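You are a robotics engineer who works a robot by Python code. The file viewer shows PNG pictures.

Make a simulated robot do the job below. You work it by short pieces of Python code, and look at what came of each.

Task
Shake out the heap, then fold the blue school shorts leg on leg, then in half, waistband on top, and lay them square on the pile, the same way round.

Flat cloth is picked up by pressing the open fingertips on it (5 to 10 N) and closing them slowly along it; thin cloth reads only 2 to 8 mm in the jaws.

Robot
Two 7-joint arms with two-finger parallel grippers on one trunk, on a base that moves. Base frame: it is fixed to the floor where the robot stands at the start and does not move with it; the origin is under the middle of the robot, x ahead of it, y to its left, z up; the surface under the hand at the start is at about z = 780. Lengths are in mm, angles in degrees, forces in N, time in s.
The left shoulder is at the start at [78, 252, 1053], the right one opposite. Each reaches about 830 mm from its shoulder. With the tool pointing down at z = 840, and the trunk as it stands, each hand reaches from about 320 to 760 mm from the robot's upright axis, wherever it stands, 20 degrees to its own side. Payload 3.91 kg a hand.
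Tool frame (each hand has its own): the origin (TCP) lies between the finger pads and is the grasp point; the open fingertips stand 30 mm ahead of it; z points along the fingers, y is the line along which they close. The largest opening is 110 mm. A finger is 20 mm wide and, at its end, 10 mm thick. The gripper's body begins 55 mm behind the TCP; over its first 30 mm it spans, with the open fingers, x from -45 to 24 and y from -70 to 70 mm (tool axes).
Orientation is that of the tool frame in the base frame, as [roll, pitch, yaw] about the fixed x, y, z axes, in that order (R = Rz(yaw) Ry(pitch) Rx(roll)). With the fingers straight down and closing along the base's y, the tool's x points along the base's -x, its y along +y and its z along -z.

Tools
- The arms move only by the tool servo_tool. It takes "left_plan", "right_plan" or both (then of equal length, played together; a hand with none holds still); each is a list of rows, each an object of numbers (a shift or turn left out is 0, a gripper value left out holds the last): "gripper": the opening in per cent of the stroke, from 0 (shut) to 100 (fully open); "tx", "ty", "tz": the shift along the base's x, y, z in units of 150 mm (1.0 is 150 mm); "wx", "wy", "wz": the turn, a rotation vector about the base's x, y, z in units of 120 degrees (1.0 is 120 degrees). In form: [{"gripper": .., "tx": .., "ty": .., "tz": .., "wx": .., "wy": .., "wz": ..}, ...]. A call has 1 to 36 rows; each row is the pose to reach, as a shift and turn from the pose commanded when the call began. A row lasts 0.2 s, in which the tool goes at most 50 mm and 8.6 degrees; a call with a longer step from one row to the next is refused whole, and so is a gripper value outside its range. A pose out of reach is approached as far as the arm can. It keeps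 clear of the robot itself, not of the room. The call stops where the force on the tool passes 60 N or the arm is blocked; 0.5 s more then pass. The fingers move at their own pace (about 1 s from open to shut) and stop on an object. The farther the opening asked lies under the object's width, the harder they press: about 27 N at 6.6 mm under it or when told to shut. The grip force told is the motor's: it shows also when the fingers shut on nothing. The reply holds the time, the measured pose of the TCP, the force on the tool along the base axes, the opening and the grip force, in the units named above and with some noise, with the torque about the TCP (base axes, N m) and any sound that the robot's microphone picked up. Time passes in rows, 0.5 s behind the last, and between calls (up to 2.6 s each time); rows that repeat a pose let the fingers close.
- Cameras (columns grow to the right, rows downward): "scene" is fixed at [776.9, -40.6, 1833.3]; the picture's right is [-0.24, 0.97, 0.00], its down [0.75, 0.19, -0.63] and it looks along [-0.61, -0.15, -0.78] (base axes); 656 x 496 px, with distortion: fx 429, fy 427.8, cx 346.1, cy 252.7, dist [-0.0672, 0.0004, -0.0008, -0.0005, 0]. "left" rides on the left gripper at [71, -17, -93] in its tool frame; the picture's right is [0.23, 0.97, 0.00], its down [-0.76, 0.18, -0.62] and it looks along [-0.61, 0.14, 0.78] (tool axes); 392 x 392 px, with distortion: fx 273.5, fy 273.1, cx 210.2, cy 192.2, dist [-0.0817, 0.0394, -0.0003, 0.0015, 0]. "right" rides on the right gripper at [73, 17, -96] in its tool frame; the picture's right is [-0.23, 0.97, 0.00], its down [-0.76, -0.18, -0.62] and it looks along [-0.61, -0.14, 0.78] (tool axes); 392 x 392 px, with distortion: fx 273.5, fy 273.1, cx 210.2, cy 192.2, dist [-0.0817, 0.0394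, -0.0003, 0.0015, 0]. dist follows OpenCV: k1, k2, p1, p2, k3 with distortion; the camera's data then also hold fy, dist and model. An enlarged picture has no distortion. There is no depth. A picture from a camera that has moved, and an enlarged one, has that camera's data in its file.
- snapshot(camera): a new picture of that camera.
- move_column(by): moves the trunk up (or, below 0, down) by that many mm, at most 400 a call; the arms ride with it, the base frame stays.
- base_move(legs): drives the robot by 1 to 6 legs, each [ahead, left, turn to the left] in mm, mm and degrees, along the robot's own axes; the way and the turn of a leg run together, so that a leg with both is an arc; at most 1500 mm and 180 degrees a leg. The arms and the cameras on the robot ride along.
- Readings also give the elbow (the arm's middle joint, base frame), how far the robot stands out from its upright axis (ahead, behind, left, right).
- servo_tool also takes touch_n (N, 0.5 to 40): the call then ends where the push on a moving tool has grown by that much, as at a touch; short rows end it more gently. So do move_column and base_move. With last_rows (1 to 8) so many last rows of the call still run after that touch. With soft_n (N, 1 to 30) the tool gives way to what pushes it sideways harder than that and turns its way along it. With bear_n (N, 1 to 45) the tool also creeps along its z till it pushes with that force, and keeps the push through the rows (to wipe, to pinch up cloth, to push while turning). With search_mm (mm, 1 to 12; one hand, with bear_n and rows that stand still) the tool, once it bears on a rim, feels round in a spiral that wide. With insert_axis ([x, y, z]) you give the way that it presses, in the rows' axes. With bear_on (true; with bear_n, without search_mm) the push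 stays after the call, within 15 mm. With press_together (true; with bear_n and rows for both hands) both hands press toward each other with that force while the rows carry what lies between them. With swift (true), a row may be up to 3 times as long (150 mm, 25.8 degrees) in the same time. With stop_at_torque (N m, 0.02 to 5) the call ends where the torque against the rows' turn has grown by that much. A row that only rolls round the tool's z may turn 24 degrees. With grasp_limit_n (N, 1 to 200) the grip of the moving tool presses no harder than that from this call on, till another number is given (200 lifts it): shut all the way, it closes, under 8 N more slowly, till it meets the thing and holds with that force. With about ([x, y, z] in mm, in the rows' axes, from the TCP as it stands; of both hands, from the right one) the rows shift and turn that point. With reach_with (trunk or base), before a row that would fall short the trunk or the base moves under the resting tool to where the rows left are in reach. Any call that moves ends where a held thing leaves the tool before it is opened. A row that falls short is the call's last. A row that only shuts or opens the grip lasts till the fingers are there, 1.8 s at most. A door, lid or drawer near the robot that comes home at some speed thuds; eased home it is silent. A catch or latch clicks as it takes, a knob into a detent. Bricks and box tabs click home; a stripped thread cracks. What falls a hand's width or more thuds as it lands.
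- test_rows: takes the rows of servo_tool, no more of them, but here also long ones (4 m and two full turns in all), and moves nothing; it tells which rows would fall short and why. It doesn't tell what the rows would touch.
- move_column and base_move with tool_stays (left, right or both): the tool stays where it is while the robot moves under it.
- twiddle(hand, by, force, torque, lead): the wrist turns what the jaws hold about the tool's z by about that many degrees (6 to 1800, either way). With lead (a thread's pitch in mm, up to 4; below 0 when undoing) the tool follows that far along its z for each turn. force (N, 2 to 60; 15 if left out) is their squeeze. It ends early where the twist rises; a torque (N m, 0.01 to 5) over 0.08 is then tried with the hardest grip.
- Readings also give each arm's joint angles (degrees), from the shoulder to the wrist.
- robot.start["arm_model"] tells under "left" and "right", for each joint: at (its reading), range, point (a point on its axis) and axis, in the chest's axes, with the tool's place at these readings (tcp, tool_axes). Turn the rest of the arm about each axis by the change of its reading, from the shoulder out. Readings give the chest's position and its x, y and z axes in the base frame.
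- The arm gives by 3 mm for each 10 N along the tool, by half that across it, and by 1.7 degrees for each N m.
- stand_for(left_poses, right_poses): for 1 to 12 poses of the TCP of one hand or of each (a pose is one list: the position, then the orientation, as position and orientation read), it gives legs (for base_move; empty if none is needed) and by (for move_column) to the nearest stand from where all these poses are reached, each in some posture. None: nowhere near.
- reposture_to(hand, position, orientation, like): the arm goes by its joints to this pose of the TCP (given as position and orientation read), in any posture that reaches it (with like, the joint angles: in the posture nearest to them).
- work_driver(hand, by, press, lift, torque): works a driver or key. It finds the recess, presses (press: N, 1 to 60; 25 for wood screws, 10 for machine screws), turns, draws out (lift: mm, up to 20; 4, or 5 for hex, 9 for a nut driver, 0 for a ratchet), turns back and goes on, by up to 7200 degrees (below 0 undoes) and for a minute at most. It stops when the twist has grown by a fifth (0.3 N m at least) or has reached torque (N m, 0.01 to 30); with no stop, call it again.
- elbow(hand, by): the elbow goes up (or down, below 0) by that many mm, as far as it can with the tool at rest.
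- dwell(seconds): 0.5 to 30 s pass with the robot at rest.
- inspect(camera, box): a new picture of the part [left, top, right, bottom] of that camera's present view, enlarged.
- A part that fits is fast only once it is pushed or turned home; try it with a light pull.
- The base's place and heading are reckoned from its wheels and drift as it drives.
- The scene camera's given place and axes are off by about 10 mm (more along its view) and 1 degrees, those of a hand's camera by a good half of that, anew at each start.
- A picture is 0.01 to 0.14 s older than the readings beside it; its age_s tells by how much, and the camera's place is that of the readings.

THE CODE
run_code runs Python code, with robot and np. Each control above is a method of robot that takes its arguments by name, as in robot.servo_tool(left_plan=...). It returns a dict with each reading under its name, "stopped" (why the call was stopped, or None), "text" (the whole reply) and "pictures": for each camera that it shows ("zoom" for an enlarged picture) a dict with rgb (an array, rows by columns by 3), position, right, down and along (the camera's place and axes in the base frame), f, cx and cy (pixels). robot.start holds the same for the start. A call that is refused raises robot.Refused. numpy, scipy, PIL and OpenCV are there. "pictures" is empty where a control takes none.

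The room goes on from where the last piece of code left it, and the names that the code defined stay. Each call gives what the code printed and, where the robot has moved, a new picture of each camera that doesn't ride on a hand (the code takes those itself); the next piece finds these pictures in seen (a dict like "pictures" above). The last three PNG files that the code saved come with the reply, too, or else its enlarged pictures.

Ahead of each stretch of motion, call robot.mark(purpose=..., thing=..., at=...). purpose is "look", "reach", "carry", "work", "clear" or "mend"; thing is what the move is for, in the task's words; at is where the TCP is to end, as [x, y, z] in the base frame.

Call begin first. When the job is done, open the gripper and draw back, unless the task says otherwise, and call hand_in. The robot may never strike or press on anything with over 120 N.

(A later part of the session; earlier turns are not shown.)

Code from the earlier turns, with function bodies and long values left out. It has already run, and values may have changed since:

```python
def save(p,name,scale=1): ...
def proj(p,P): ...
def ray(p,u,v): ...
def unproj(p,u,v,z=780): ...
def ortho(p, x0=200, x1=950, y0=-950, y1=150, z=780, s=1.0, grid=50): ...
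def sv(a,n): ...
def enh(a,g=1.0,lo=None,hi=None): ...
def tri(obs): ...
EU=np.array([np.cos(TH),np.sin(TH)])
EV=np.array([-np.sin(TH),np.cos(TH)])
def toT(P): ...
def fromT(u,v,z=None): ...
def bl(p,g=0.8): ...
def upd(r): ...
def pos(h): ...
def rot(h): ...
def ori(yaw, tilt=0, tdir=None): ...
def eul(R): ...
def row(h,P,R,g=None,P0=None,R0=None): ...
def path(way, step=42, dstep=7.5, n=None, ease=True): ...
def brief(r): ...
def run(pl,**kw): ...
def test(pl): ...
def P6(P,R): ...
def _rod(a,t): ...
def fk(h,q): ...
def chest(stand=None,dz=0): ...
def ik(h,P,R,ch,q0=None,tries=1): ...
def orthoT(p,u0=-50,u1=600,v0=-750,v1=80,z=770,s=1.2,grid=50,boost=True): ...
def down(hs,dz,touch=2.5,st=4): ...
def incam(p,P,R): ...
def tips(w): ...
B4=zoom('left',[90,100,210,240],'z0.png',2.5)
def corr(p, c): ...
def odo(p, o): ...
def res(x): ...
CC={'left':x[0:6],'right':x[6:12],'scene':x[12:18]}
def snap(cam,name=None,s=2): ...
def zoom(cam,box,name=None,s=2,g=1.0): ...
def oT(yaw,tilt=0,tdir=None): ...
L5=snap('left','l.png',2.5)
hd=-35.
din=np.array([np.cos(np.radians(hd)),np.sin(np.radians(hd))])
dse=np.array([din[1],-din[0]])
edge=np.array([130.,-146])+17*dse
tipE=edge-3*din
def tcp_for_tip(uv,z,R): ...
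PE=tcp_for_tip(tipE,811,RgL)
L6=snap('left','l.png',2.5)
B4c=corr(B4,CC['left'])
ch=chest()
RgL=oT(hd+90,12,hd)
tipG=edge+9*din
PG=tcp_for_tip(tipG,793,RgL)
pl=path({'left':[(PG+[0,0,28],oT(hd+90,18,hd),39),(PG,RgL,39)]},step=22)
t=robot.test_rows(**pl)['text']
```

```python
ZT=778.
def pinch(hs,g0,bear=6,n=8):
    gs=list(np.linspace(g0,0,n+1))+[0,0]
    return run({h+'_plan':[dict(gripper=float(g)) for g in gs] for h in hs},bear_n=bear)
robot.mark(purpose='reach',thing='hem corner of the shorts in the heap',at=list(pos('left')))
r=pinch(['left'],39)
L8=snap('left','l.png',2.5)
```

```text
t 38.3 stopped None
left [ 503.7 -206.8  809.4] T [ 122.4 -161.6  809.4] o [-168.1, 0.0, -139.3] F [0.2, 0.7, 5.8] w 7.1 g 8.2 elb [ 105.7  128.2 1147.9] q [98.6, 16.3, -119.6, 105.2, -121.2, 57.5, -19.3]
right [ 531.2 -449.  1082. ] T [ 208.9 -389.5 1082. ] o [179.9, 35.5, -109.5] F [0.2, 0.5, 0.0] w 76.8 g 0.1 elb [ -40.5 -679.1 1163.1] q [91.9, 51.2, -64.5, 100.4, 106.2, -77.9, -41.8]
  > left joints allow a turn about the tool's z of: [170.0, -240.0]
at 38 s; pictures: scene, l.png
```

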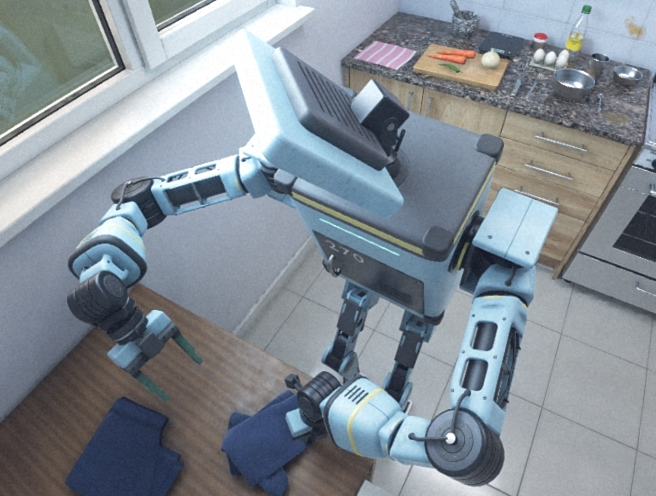

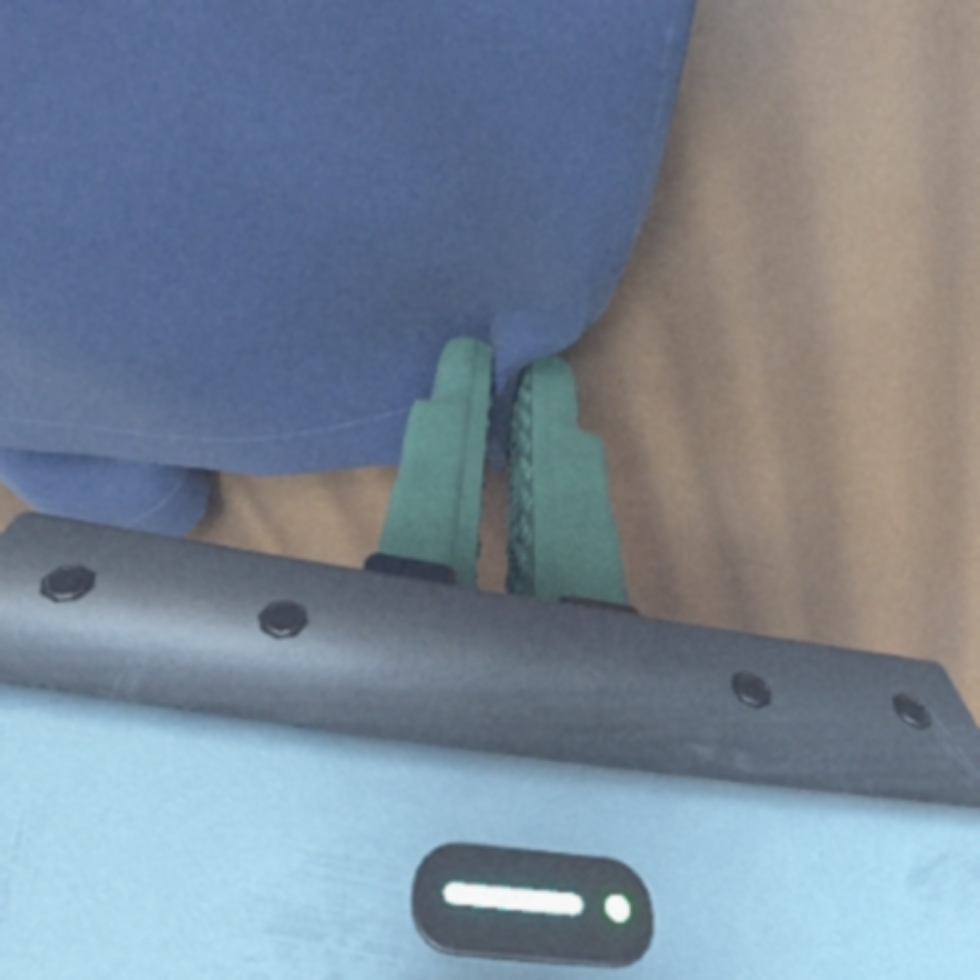

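```python
def go(way,force=False,kw={},**k):
    pl=path(way,**k);t=robot.test_rows(**pl)['text']
    if 'every row' in t or force: return run(pl,**kw)
    print('NOT RUN:',t)
print(ik('left',fromT(170,-190,1380),oT(70,35,-60),chest()))
robot.mark(purpose='work',thing='heap: lift and shake out',at=list(fromT(170,-190,1380)))
r=go({'left':[(fromT(128,-165,850),None,0),(fromT(165,-185,1000),oT(60,18,-45),0)]},step=32)
L9=snap('left','l.png',2);R9=snap('right','r.png',2)
```

```text
(np.float64(0.0026158099045475126), array([138.,  23., -72.,  90., -71.,  84., -30.]), array([  56.9,  165.5, 1381.8]))
t 40.3 stopped None
left [ 539.5 -240.9  998.5] T [ 165.5 -185.8  998.5] o [-162.5, -4.8, -135.1] F [-0.2, 0.0, -0.5] w 7.1 g 8.2 elb [ 105.5  156.7 1248.9] q [115.5, 21.8, -104.6, 111.6, -101.9, 64.6, -23.0]
right [ 531.5 -449.2 1081.8] T [ 209.2 -389.6 1081.8] o [179.9, 35.5, -109.5] F [0.3, 0.3, -0.2] w 76.8 g 0.1 elb [ -40.5 -679.1 1163.1] q [92.0, 51.2, -64.5, 100.4, 106.2, -78.0, -41.8]
  > left joints allow a turn about the tool's z of: [150.0, -200.0]
at 41 s; pictures: scene, l.png, r.png
```

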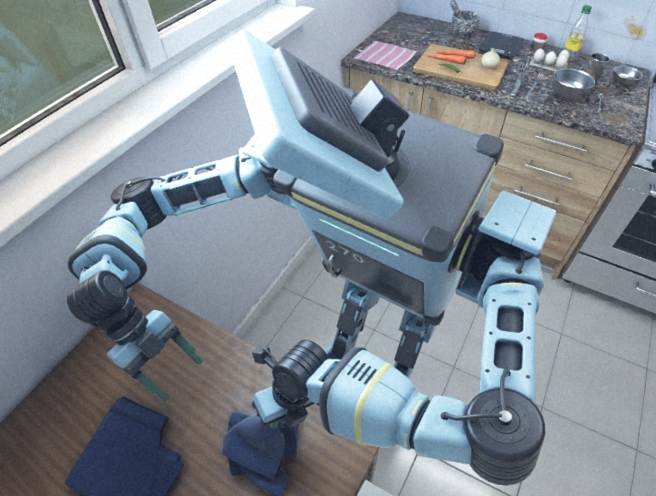

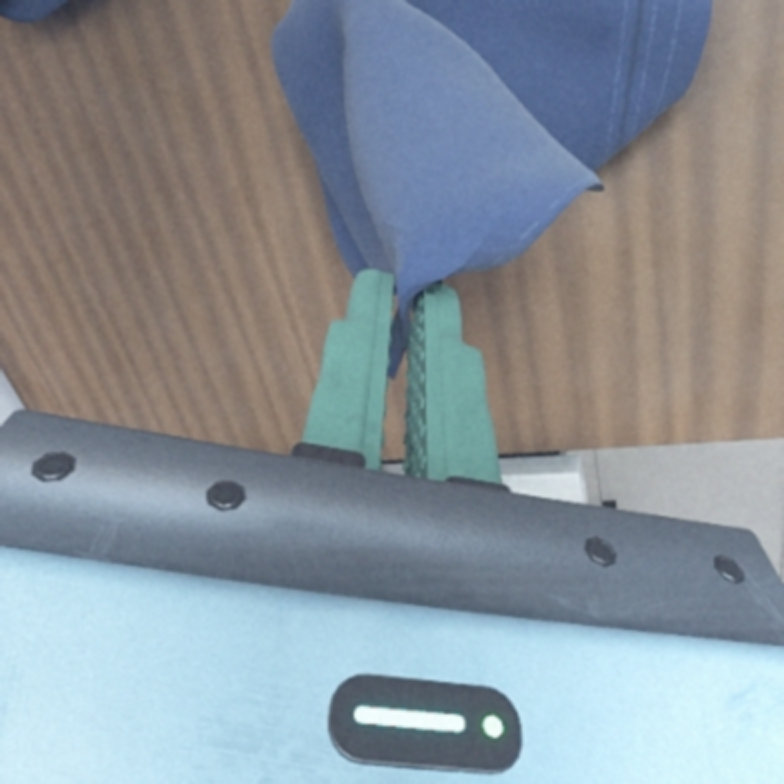

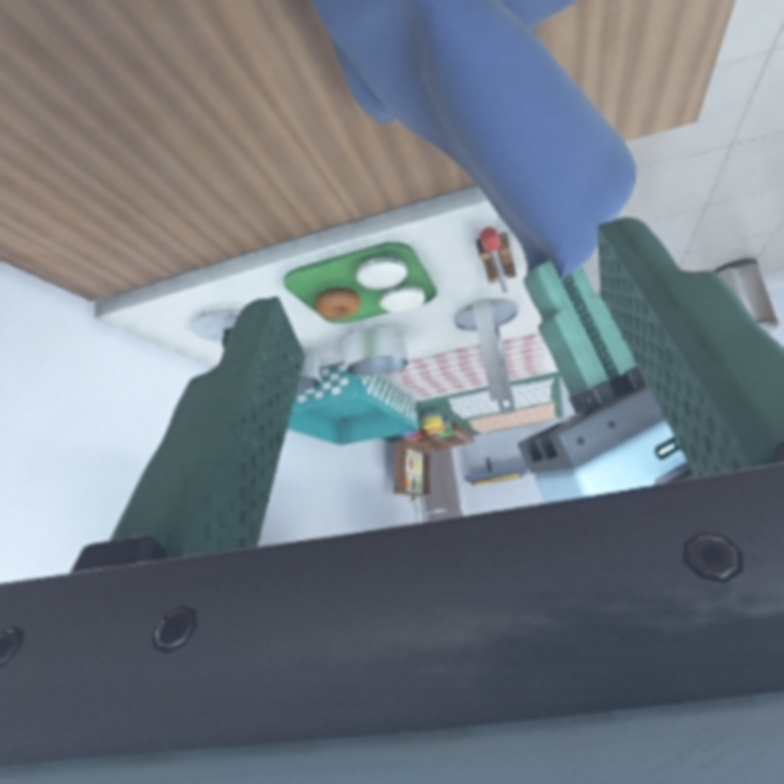

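```python
r=go({'left':[(fromT(180,-190,1400),oT(70,35,-60),0)]},step=45)
def shake(hs,amp=(0,0,45),n=3,rest=2):
    a=np.array(amp,float)/150;rows=[]
    for i in range(n):
        rows+=[dict(tx=-a[0],ty=-a[1],tz=-a[2]),dict(tx=a[0],ty=a[1],tz=a[2])]
    rows+=[dict(tx=0.,ty=0.,tz=0.)]*(1+rest)
    return run({h+'_plan':[dict(x) for x in rows] for h in hs},swift=True)
r=shake(['left'],np.r_[22*EU,38],3)
L9=snap('left','l.png',2);R9=snap('right','r.png',2)
s4=zoom('scene',[150,300,380,496],'z0.png',1.5)
```

```text
t 43.2 stopped None
left [ 552.6 -248.7 1399.1] T [ 180.1 -190.1 1399.1] o [-152.0, -21.4, -129.7] F [0.3, 0.0, -1.2] w 2.7 g 26.8 elb [  44.   159.8 1404. ] q [142.6, 21.8, -77.2, 84.0, -66.8, 83.1, -34.1]
right [ 531.4 -449.1 1081.3] T [ 209.1 -389.5 1081.3] o [179.8, 35.5, -109.5] F [0.1, 0.3, 0.1] w 76.8 g 0.0 elb [ -40.7 -678.9 1164. ] q [91.6, 51.1, -64.6, 100.2, 106.1, -77.8, -42.0]
  > left joints allow a turn about the tool's z of: [140.0, -220.0]
t 46.2 stopped None
left [ 552.6 -247.8 1399.4] T [ 179.9 -189.2 1399.4] o [-152.0, -21.4, -129.6] F [0.3, 0.4, -1.4] w 2.7 g 26.7 elb [  44.   159.8 1404. ] q [142.8, 21.7, -77.0, 83.9, -66.8, 83.3, -34.1]
right [ 531.6 -449.  1082. ] T [ 209.3 -389.4 1082. ] o [179.9, 35.5, -109.5] F [0.1, 0.4, -0.2] w 76.8 g 0.0 elb [ -40.5 -679.1 1163. ] q [91.8, 51.2, -64.5, 100.3, 106.1, -77.9, -41.8]
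  > left joints allow a turn about the tool's z of: [140.0, -220.0]
at 48 s; pictures: scene, l.png, r.png, z0.png
```

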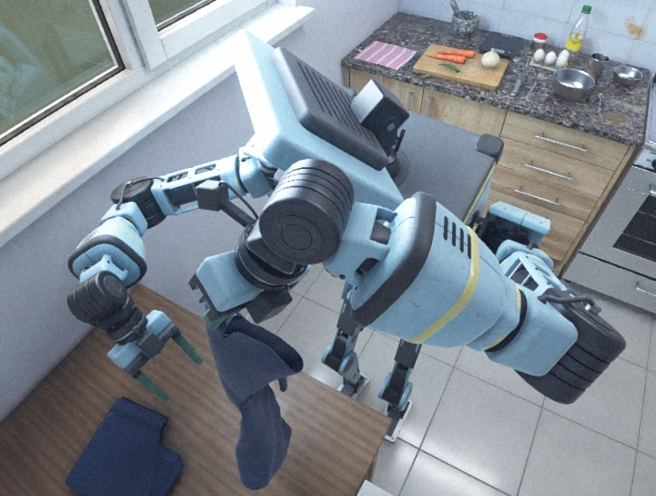

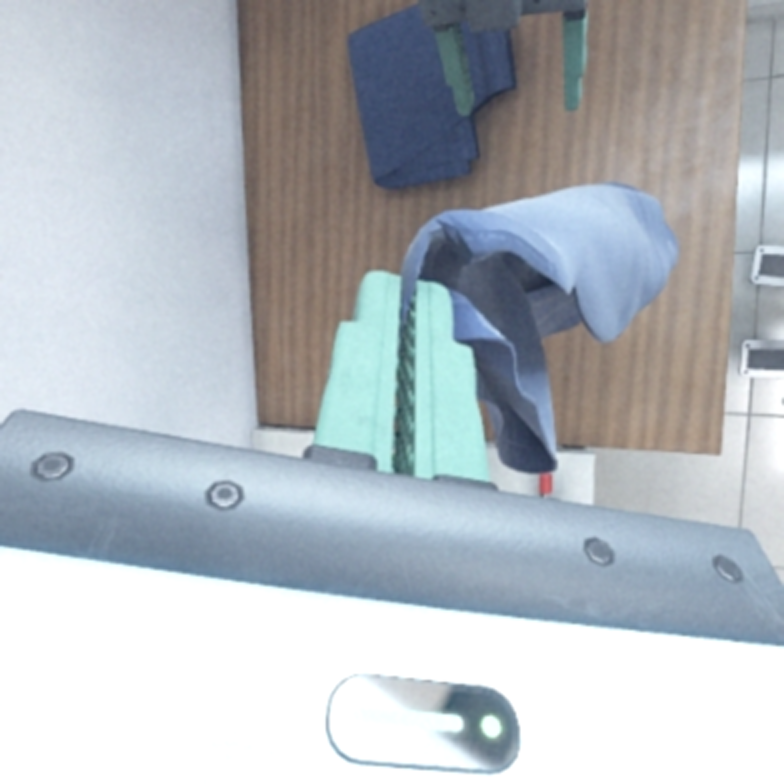

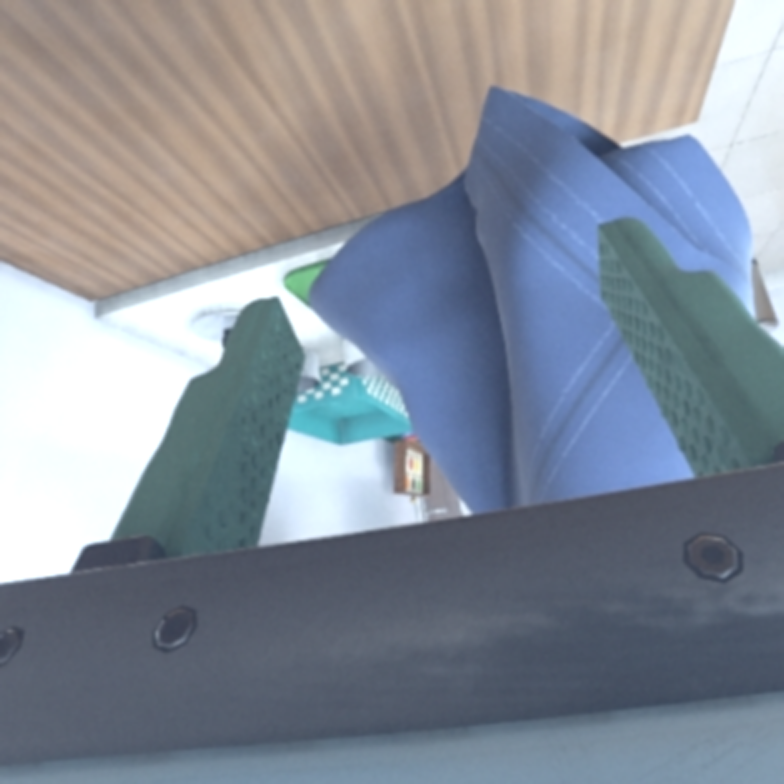

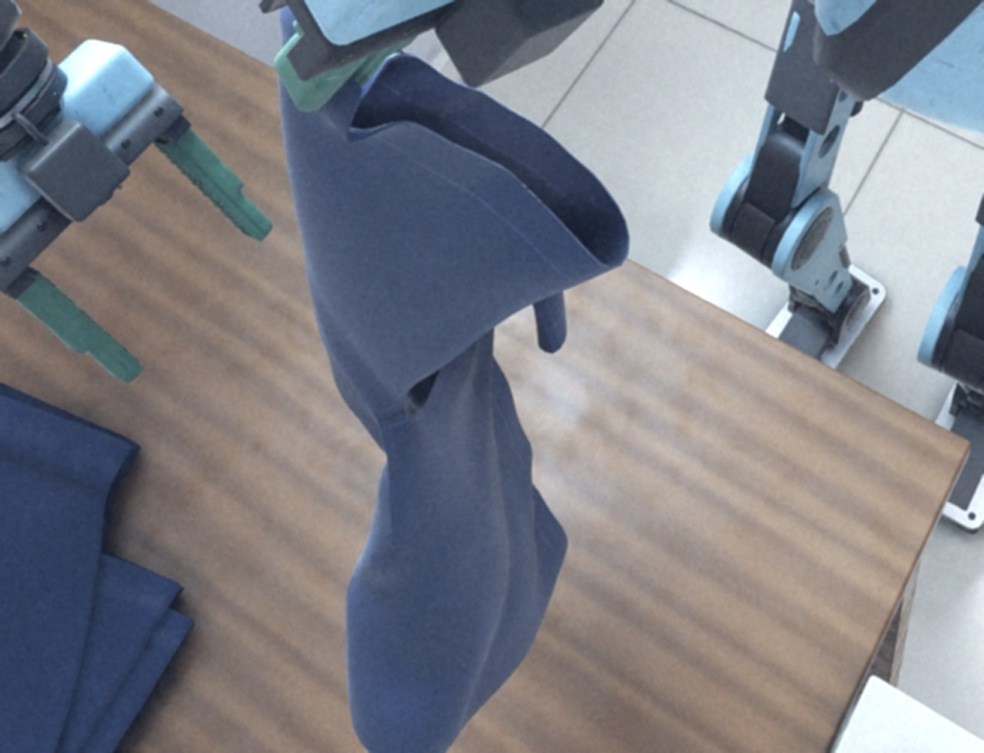

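```python
R10=zoom('right',[145,30,392,277],'z0.png',2.5)
L10=zoom('left',[190,80,350,240],'z1.png',2.5)
s5=zoom('scene',[195,300,325,496],'z2.png',1.8)
```

```text
at 52 s; pictures: z0.png, z1.png, z2.png
```

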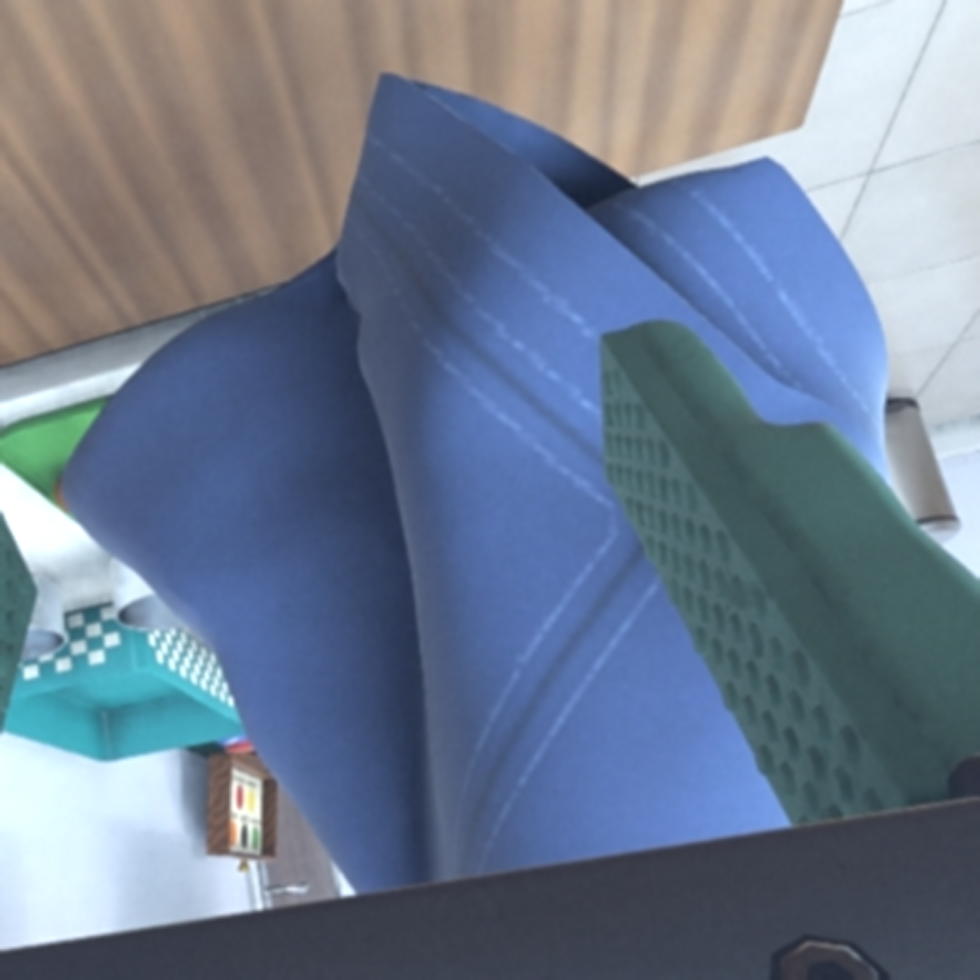

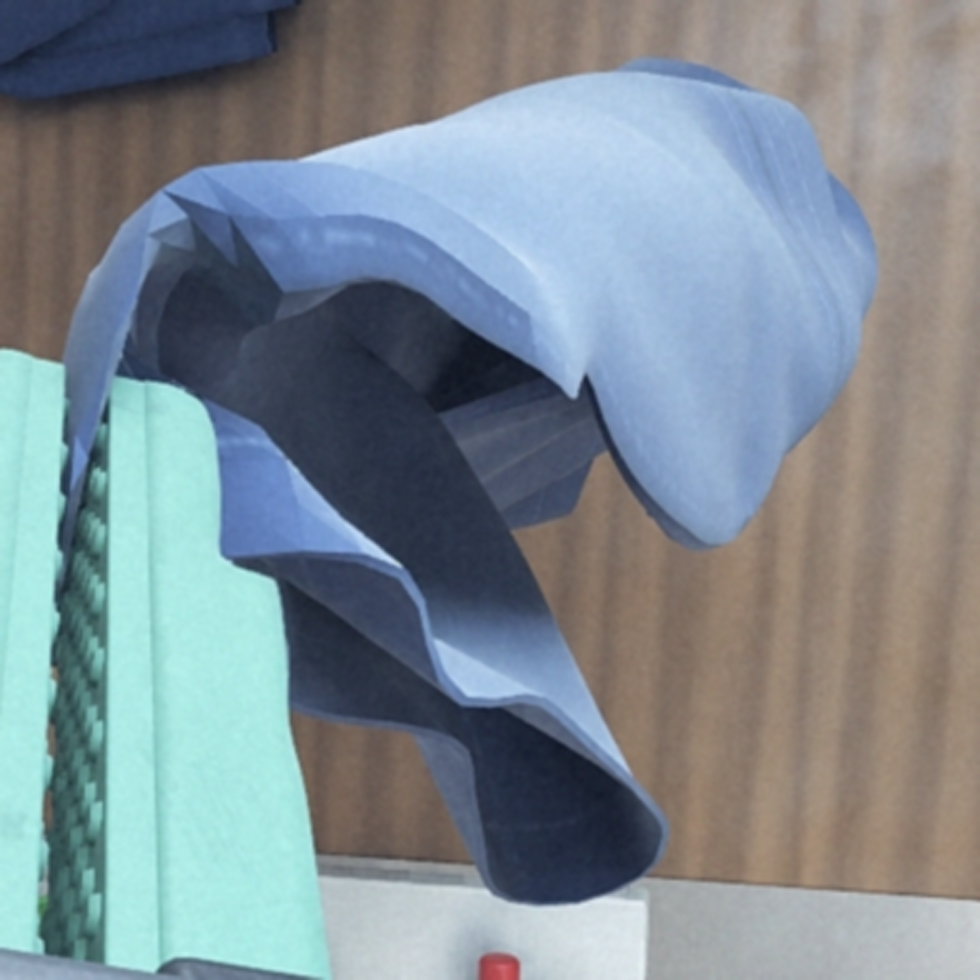

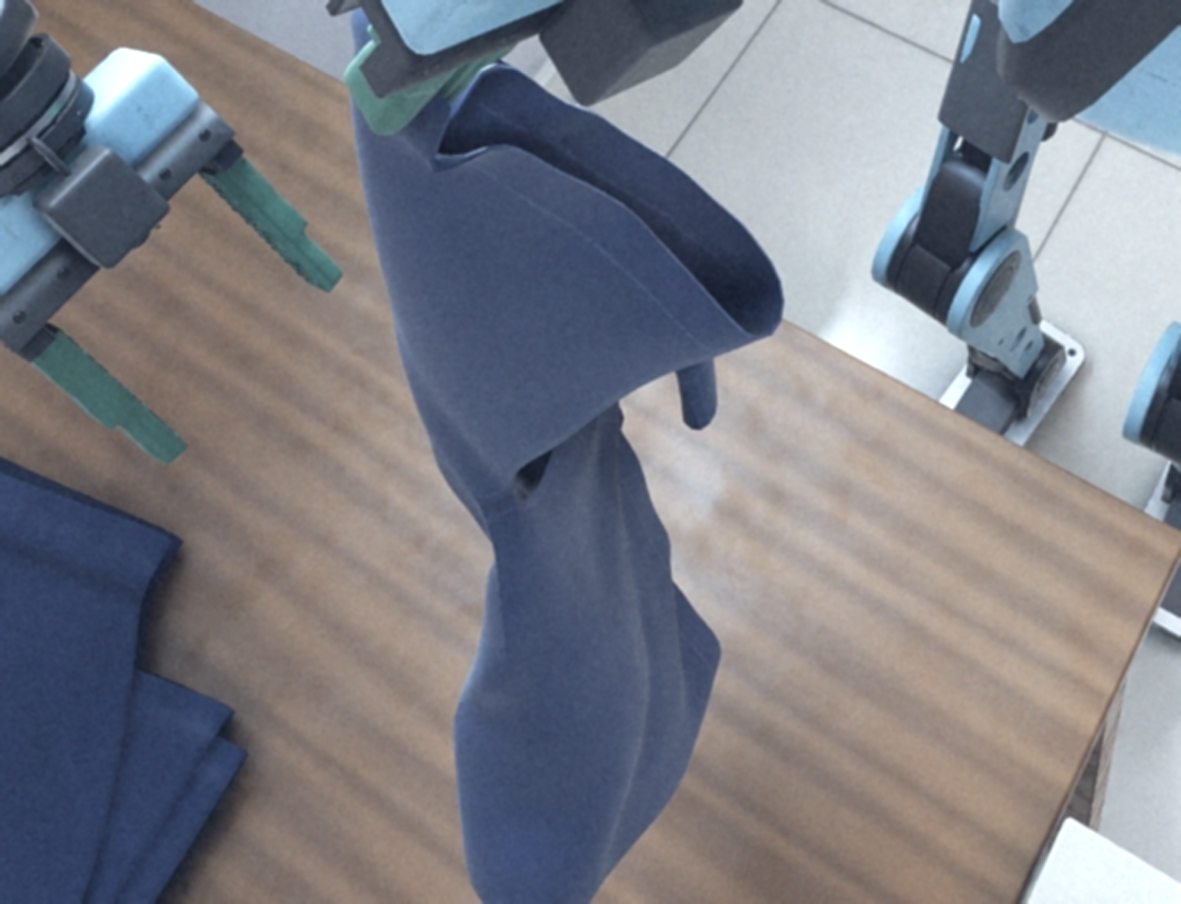

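```python
def T3(n,o):
    X,e=tri(o);print(n,toT(X),e);return X
tipL=pos('left')+22*rot('left').apply([0,0,1]);print('grip',toT(tipL))
T3('hem loop end',[(s5,775/1.8,315/1.8),(L10,630/2.5,880/2.5)])
T3('hem kink',[(s5,497/1.8,65/1.8),(L10,228/2.5,555/2.5)])
T3('tip',[(s5,700/1.8,428/1.8),(L10,710/2.5,546/2.5)])
T3('tip+R',[(s5,700/1.8,428/1.8),(L10,710/2.5,546/2.5),(R10,770/2.5,158/2.5)])
T3('other leg',[(s5,720/1.8,650/1.8),(L10,570/2.5,513/2.5)])
def epi(p,u,v,others,ds):
    r=ray(p,u,v)
    for d in ds:
        X=p['position']+r*d;print('  ',toT(X),[np.round(proj(q,X)*s) for q,s in others])
for n,uv in [('low corner',(385,75)),('2nd corner',(770,158)),('left bulge',(65,480)),('fly',(618,510))]:
    print(n);epi(R10,uv[0]/2.5,uv[1]/2.5,[(s5,1.8),(L10,2.5)],[220,260,300,340,380,420,460])
```

```text
grip [ 186.2 -200.  1381.3]
hem loop end [ 143.2 -127.5 1230.2] [3.8 3.8]
hem kink [ 170.9 -193.4 1374.9] [2.5 2.5]
tip [ 138.2 -177.1 1063.6] [12.1 12.1]
tip+R [ 110.5 -199.3  933.3] [25.7 42.3 29. ]
other leg [ 181.5 -170.8  877.2] [5.4 5.4]
low corner
   [ 186.8 -334.3  966.1] [array([412., 422.]), array([533.,  -0.])]
   [ 186.2 -305.2  938.6] [array([475., 472.]), array([540., 111.])]
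   [ 185.7 -276.1  911.1] [array([535., 521.]), array([547., 210.])]
   [ 185.2 -247.1  883.6] [array([595., 568.]), array([553., 299.])]
   [ 184.7 -218.   856.1] [array([652., 614.]), array([558., 379.])]
   [ 184.1 -189.   828.7] [array([708., 659.]), array([563., 453.])]
   [ 183.6 -159.9  801.2] [array([763., 703.]), array([567., 520.])]
2nd corner
   [ 126.3 -320.6  997.7] [array([502., 299.]), array([738.,   4.])]
   [ 114.8 -289.1  976. ] [array([579., 329.]), array([773., 128.])]
   [ 103.2 -257.5  954.2] [array([654., 358.]), array([804., 241.])]
   [  91.7 -226.   932.5] [array([727., 386.]), array([833., 345.])]
   [  80.2 -194.5  910.7] [array([797., 413.]), array([860., 441.])]
   [  68.7 -162.9  889. ] [array([866., 439.]), array([885., 530.])]
   [  57.1 -131.4  867.2] [array([933., 465.]), array([908., 612.])]
left bulge
   [ 267.  -313.9 1017.4] [array([296., 564.]), array([245.,  58.])]
   [ 281.  -281.2  999.2] [array([345., 648.]), array([217., 180.])]
   [ 295.1 -248.4  981.1] [array([394., 732.]), array([193., 290.])]
   [ 309.1 -215.7  962.9] [array([445., 817.]), array([171., 390.])]
   [ 323.2 -182.9  944.8] [array([495., 903.]), array([150., 481.])]
   [ 337.2 -150.2  926.6] [array([546., 990.]), array([132., 564.])]
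   [ 351.3 -117.4  908.4] [array([ 598., 1078.]), array([115., 641.])]
fly
   [ 161.7 -288.9 1043. ] [array([488., 356.]), array([596., 103.])]
   [ 156.6 -251.6 1029.5] [array([570., 398.]), array([614., 248.])]
   [ 151.6 -214.3 1016. ] [array([651., 440.]), array([630., 383.])]
   [ 146.5 -177.  1002.5] [array([732., 483.]), array([645., 509.])]
   [ 141.4 -139.6  989. ] [array([813., 524.]), array([659., 626.])]
   [ 136.3 -102.3  975.5] [array([893., 566.]), array([672., 735.])]
   [131.2 -65.  962. ] [array([973., 608.]), array([684., 838.])]
at 52 s; pictures: none, as the robot has not moved
```

```python
print('L tip');epi(L10,706/2.5,546/2.5,[(s5,1.8),(R10,2.5)],[380,420,460,500,540,580,620])
print('scene tip');epi(s5,700/1.8,428/1.8,[(L10,2.5),(R10,2.5)],[780,820,860,900,940,980,1020])
print('crotch');epi(s5,525/1.8,490/1.8,[(L10,2.5),(R10,2.5)],[700,740,780,820])
print(toT(L10['position']),toT(R10['position']),toT(s5['position']))
L11=zoom('left',[270,100,345,175],'z1.png',2.5)
s6=zoom('scene',[245,345,310,410],'z2.png',1.5)
L12=zoom('left',[195,100,295,200],'z0.png',2.5)
```

```text
L tip
   [ 129.3 -177.4 1143.4] [array([715., 315.]), array([820., 981.])]
   [ 129.1 -174.1 1103.5] [array([734., 360.]), array([774., 830.])]
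   [ 128.9 -170.9 1063.7] [array([751., 401.]), array([732., 694.])]
   [ 128.7 -167.6 1023.8] [array([767., 440.]), array([694., 570.])]
   [ 128.5 -164.3  983.9] [array([782., 475.]), array([660., 457.])]
   [ 128.2 -161.1  944.1] [array([796., 509.]), array([628., 354.])]
   [ 128.  -157.8  904.2] [array([809., 540.]), array([599., 259.])]
scene tip
   [ 160.9 -167.5 1112.1] [array([567., 574.]), array([661., 882.])]
   [ 151.6 -179.5 1075.1] [array([616., 516.]), array([664., 743.])]
   [ 142.2 -191.5 1038.1] [array([658., 464.]), array([668., 602.])]
   [ 132.9 -203.4 1001.1] [array([696., 419.]), array([671., 459.])]
   [ 123.5 -215.4  964.1] [array([729., 379.]), array([675., 313.])]
   [ 114.2 -227.3  927. ] [array([759., 344.]), array([678., 165.])]
   [ 104.8 -239.3  890. ] [array([786., 312.]), array([682.,  14.])]
crotch
   [ 226.8 -182.4 1189.6] [array([218., 535.]), array([ 486., 1217.])]
   [ 220.2 -196.6 1152.8] [array([290., 461.]), array([ 477., 1074.])]
   [ 213.5 -210.7 1116. ] [array([351., 399.]), array([469., 926.])]
   [ 206.9 -224.9 1079.2] [array([404., 344.]), array([459., 774.])]
[ 131.4 -208.5 1522.1] [ 189.7 -494.1 1117.3] [ 343.2   65.6 1833.8]
at 56 s; pictures: z1.png, z2.png, z0.png
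```

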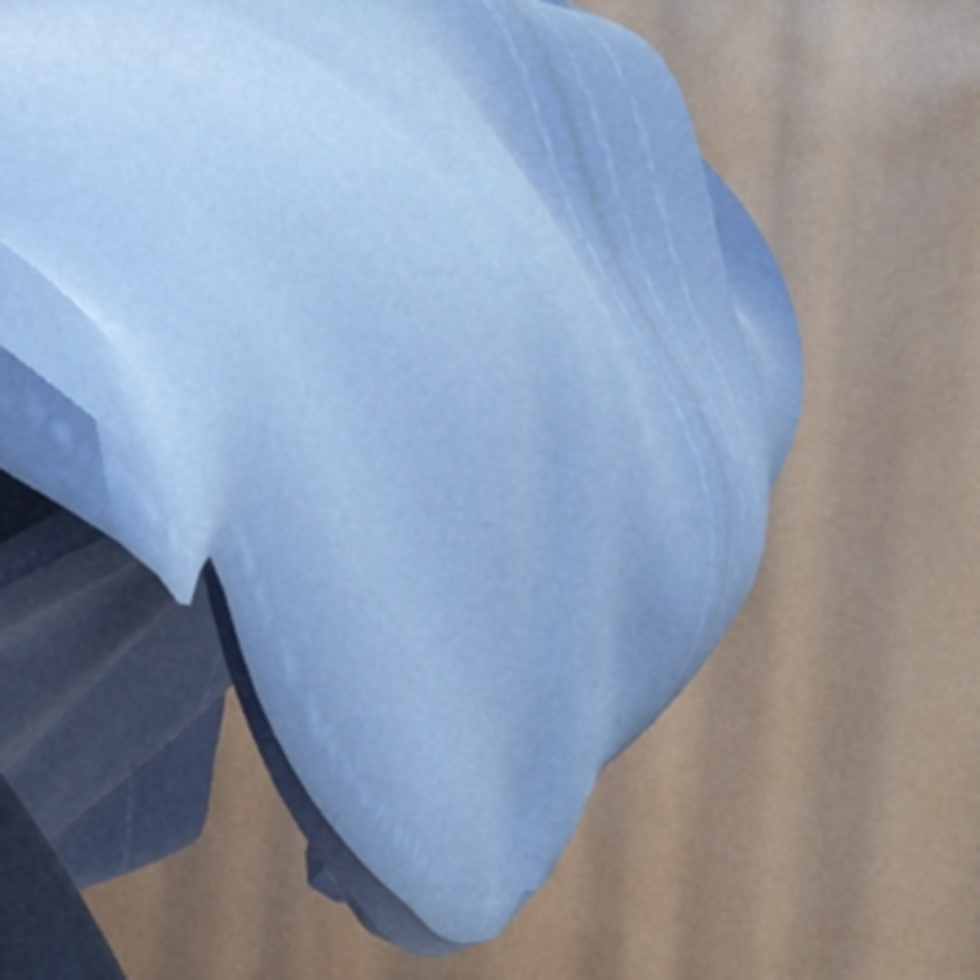

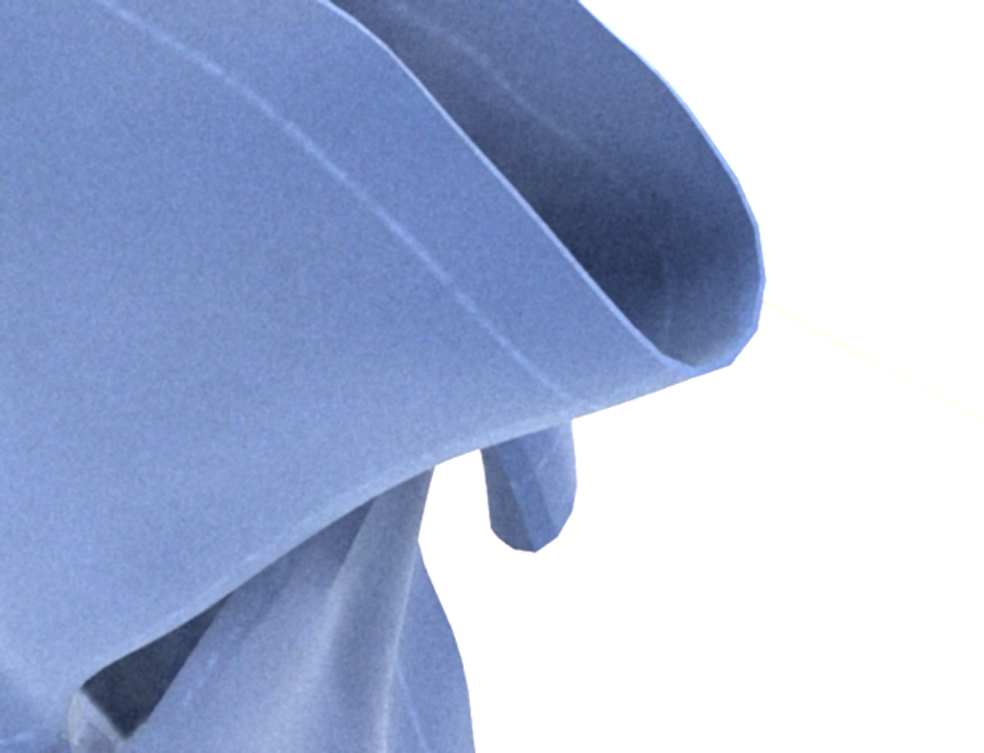

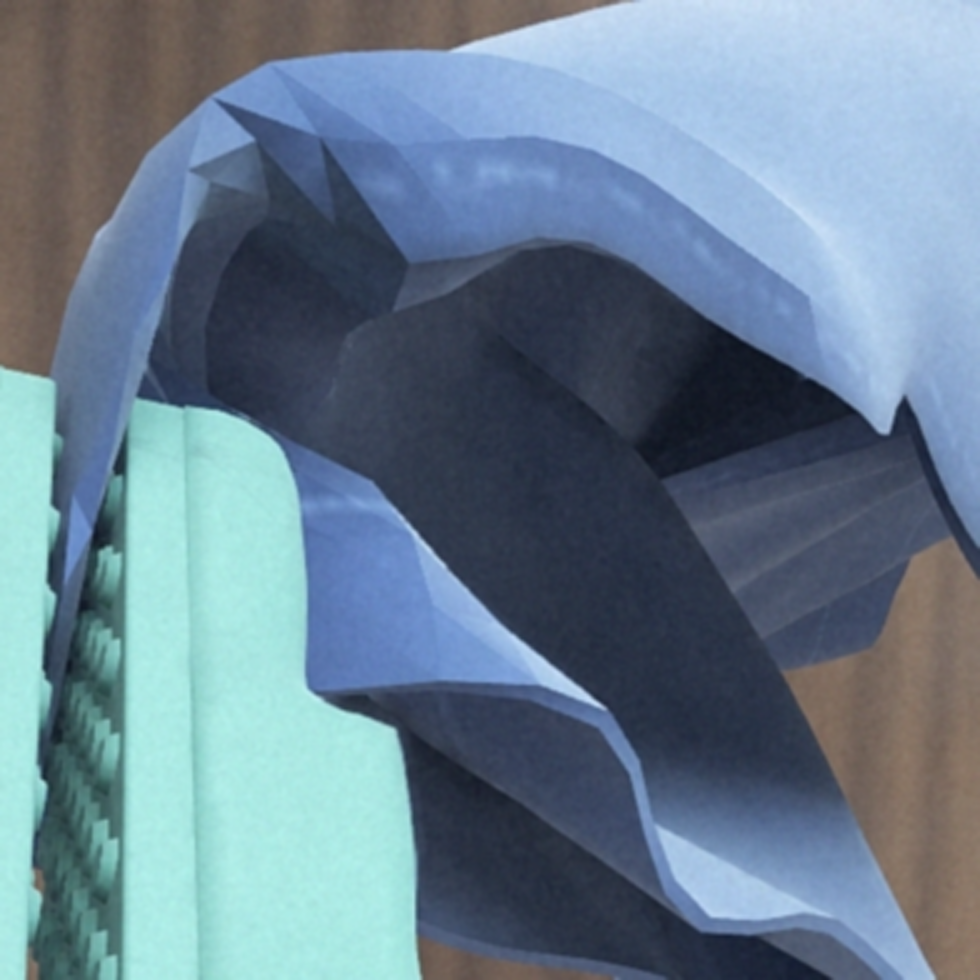

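```python
ch=chest()
for P,R in [(fromT(190,-300,1040),oT(80,80)),(fromT(200,-300,1050),oT(80,65)),(fromT(225,-200,1040),oT(75,80))]: print('R',ik('right',P,R,ch))
tip0=np.array([180.,-160])
wl=[];wr=[]
for k,y in enumerate([115,160,205,250]):
    R=oT(y,30,-60);wl.append((fromT(186-1.5*(k+1),-200+10*(k+1),1385)-22*R.apply([0,0,1]),R,0))
    f=(k+1)/4;wr.append((fromT(209-9*f,-389+69*f,1082-32*f),oT(85-5*f,35+40*f),70))
print(ik('left',wl[-1][0],wl[-1][1],ch,q0=[140,22,-77,84,-67,83,140]))
robot.mark(purpose='reach',thing='waistband corner of the hanging shorts',at=list(wr[-1][0]))
r=go({'left':wl,'right':wr},dstep=8)
```

```text
R (np.float64(0.0027994209509275983), array([ 56.,  46., -45., 106., 123., -45., -64.]), array([ -94.6, -657.9, 1033.3]))
R (np.float64(0.0015725525221361183), array([ 72.,  49., -58., 107., 112., -48., -48.]), array([ -61.7, -668.8, 1087.4]))
R (np.float64(0.002012368110234708), array([ 64.,  33., -56., 102., 105., -33., -49.]), array([ -36.6, -598.8, 1025.4]))
(np.float64(0.0002444124541623383), array([144.,  25., -77.,  84., -64.,  90., 143.]), array([  36.9,  177.6, 1405.2]))
t 61.8 stopped None
left [ 557.1 -209.1 1404.6] T [ 174.7 -150.6 1404.6] o [156.3, 18.4, 52.1] F [0.4, -0.2, -1.3] w 2.7 g 27.0 elb [   2.2  182.1 1443. ] q [155.0, 25.5, -93.4, 83.3, -52.2, 81.2, 137.9]
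right [ 540.4 -379.5 1049.8] T [ 200.6 -319.9 1049.8] o [179.8, 74.8, -114.3] F [0.1, 0.8, 0.0] w 76.8 g 0.0 elb [ -83.9 -674.6 1068. ] q [64.2, 50.2, -51.8, 104.2, 125.0, -46.6, -62.4]
  > left joints allow a turn about the tool's z of: [320.0, -40.0]
  > right joints allow a turn about the tool's z of: [260.0, -120.0]
at 62 s; pictures: scene
```

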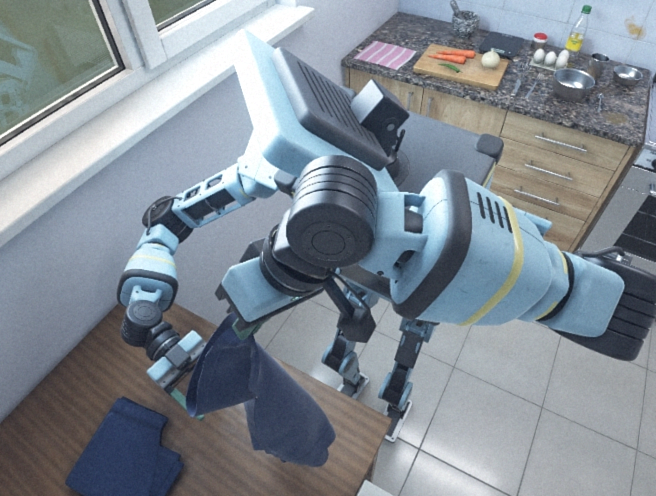

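```python
R13=snap('right','r.png',2.5)
L13=snap('left','l.png',2.5)
s7=zoom('scene',[170,300,400,496],'z2.png',1.5)
```

```text
at 65 s; pictures: r.png, l.png, z2.png
```

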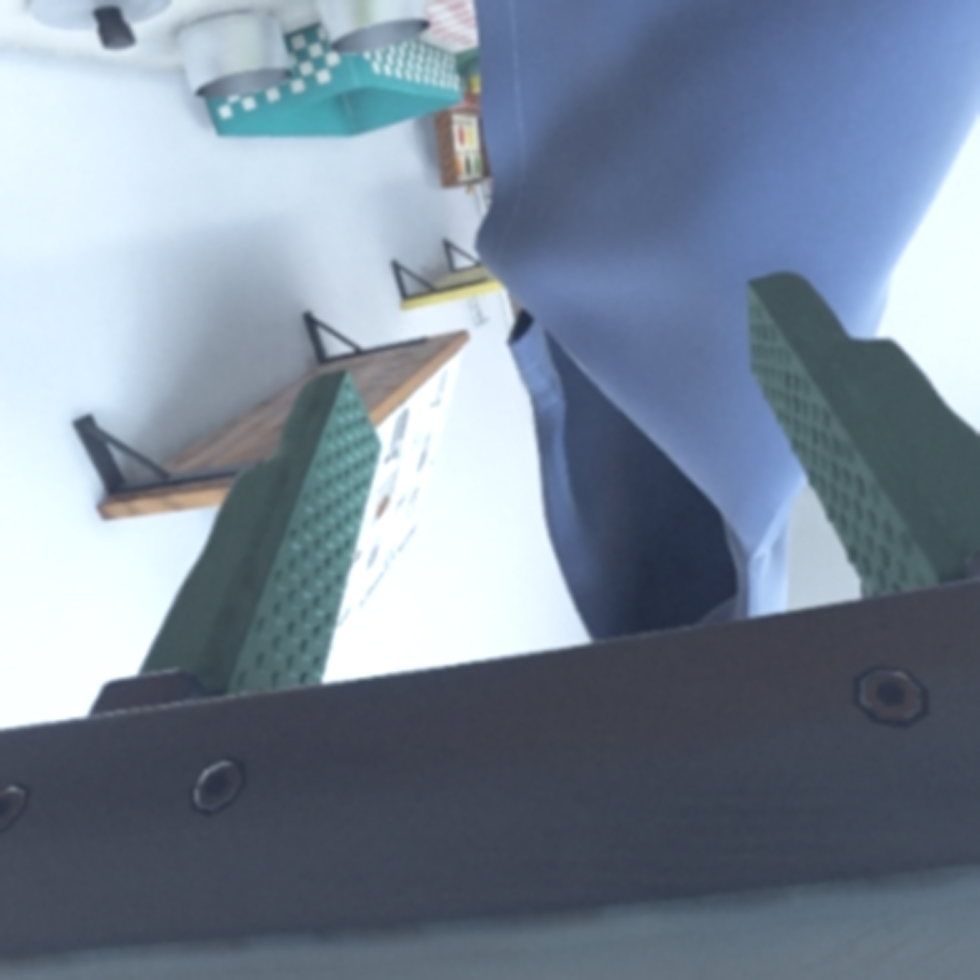

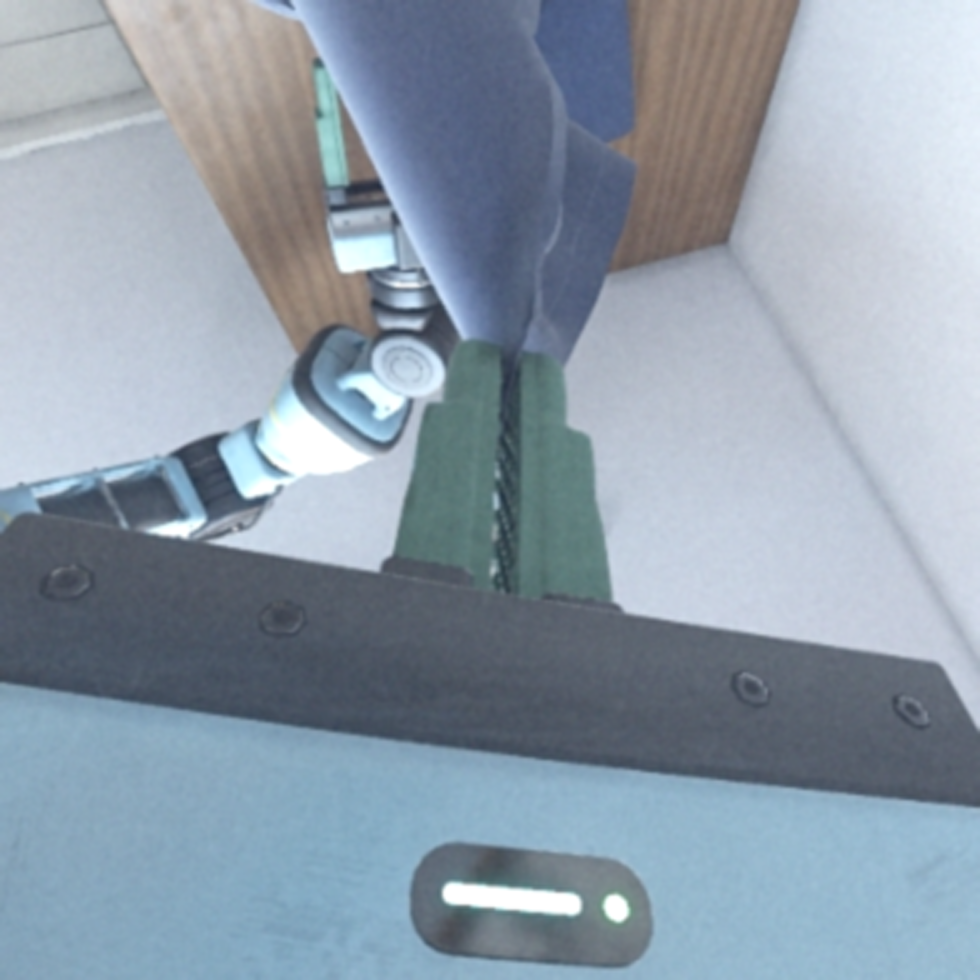

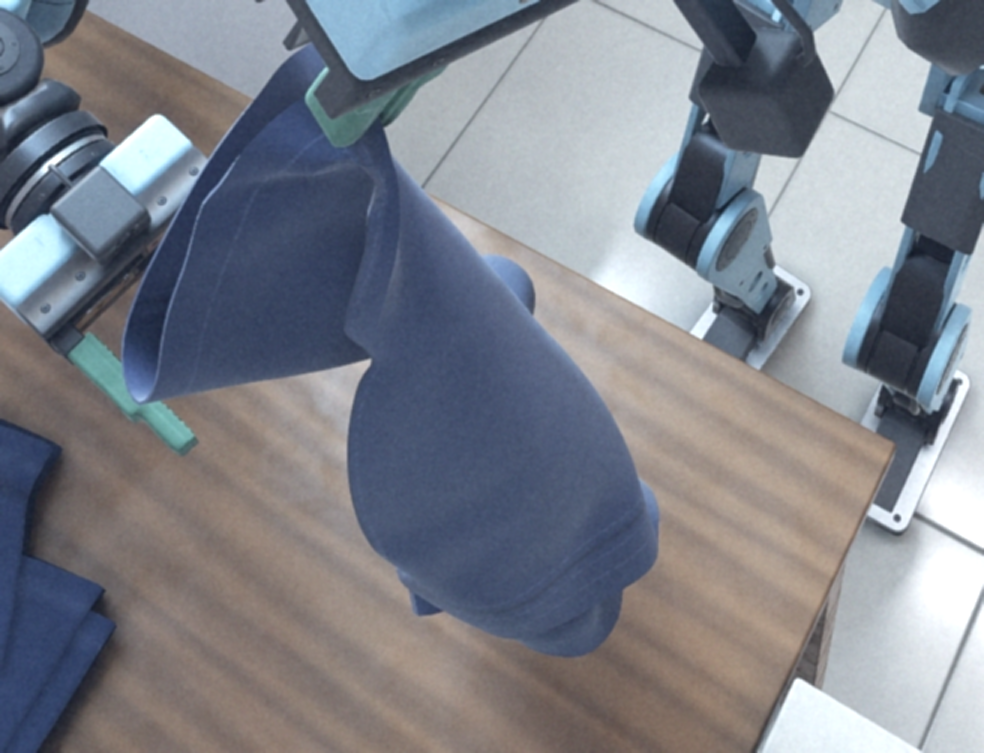

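```python
tipL=pos('left')+22*rot('left').apply([0,0,1]);print('grip',toT(tipL),'Rcam',toT(R13['position']))
for n,uv in [('corner',(418,613)),('seam bulge',(348,450)),('seam low',(398,568)),('other leg',(520,265)),('hem inner',(138,400))]:
    print(n);r_=ray(s7,uv[0]/1.5,uv[1]/1.5)
    for zz in(1240,1150,1100,1060,1020,980,940,900):
        X=unproj(s7,uv[0]/1.5,uv[1]/1.5,zz);print('  ',toT(X),round(np.linalg.norm(X-tipL)),np.round(proj(R13,X)*2.5),np.round(proj(L13,X)*2.5))
print('R hem corner');epi(R13,476/2.5,245/2.5,[(s7,1.5)],[200,240,280,320,360])
s8=zoom('scene',[245,420,335,485],'z2.png',1.5)
R14=zoom('right',[150,0,290,140],'z0.png',2.5)
```

```text
grip [ 180.3 -160.  1385.5] Rcam [ 172.5 -421.7 1010. ]
corner
   [ 280.8  -97.  1240. ] 188 [561. 619.] [ 715. -311.]
   [ 271.4 -121.6 1150. ] 255 [533. 502.] [ 562. -286.]
   [ 266.1 -135.3 1100. ] 299 [512. 418.] [ 507. -278.]
   [ 261.9 -146.3 1060. ] 336 [493. 337.] [ 473. -274.]
   [ 257.7 -157.2 1020. ] 374 [470. 242.] [ 445. -270.]
   [ 253.5 -168.2  980. ] 412 [443. 128.] [ 421. -266.]
   [ 249.3 -179.1  940. ] 451 [409. -10.] [ 400. -264.]
   [ 245.1 -190.1  900. ] 491 [ 367. -187.] [ 383. -261.]
seam bulge
   [ 248.4 -152.5 1240. ] 161 [604. 680.] [581. -31.]
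   [ 234.1 -185.5 1150. ] 243 [587. 562.] [475. -48.]
   [ 226.1 -203.9 1100. ] 292 [574. 467.] [435. -54.]
   [ 219.7 -218.6 1060. ] 333 [560. 367.] [410. -58.]
   [ 213.3 -233.3 1020. ] 374 [541. 236.] [388. -61.]
   [ 207. -248.  980.] 416 [516.  59.] [370. -64.]
   [ 200.6 -262.7  940. ] 458 [ 479. -199.] [354. -66.]
   [ 194.2 -277.4  900. ] 500 [nan nan] [340. -68.]
seam low
   [ 272.4 -111.8 1240. ] 179 [571. 634.] [ 672. -216.]
   [ 261.7 -138.7 1150. ] 250 [545. 516.] [ 535. -209.]
   [ 255.7 -153.7 1100. ] 295 [525. 428.] [ 486. -206.]
   [ 250.9 -165.6 1060. ] 333 [506. 343.] [ 455. -205.]
   [ 246.2 -177.6 1020. ] 372 [483. 241.] [ 428. -204.]
   [ 241.4 -189.5  980. ] 411 [456. 115.] [ 406. -203.]
   [ 236.6 -201.5  940. ] 451 [421. -42.] [ 387. -202.]
   [ 231.9 -213.4  900. ] 491 [ 373. -258.] [ 371. -201.]
other leg
   [ 157.7 -136.9 1240. ] 149 [788. 650.] [284. -25.]
   [ 129.6 -167.6 1150. ] 241 [853. 512.] [208. -43.]
   [ 114.  -184.7 1100. ] 294 [905. 400.] [181. -50.]
   [ 101.5 -198.3 1060. ] 337 [959. 280.] [163. -55.]
   [  89.  -211.9 1020. ] 380 [1034.  118.] [148. -59.]
   [  76.5 -225.6  980. ] 424 [1161. -133.] [135. -62.]
   [  64.  -239.2  940. ] 467 [nan nan] [124. -65.]
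   [  51.5 -252.9  900. ] 511 [nan nan] [115. -67.]
hem inner
   [ 272.2 -233.5 1240. ] 187 [526. 812.] [627. 163.]
   [ 261.4 -278.8 1150. ] 276 [457. 732.] [540. 131.]
   [ 255.4 -304.  1100. ] 328 [391. 653.] [506. 118.]
   [ 250.6 -324.1 1060. ] 371 [306. 551.] [484. 110.]
   [ 245.9 -344.2 1020. ] 415 [164. 376.] [465. 103.]
   [ 241.1 -364.4  980. ] 458 [-138.    7.] [448.  97.]
   [ 236.3 -384.5  940. ] 502 [nan nan] [434.  92.]
   [ 231.5 -404.7  900. ] 546 [nan nan] [421.  88.]
R hem corner
   [ 232.4 -231.1 1018.5] [array([329., 487.])]
   [ 244.4 -193.  1020.2] [array([375., 548.])]
   [ 256.4 -154.9 1021.9] [array([423., 612.])]
   [ 268.4 -116.8 1023.6] [array([474., 679.])]
   [ 280.4  -78.6 1025.3] [array([528., 751.])]
at 65 s; pictures: z2.png, z0.png
```

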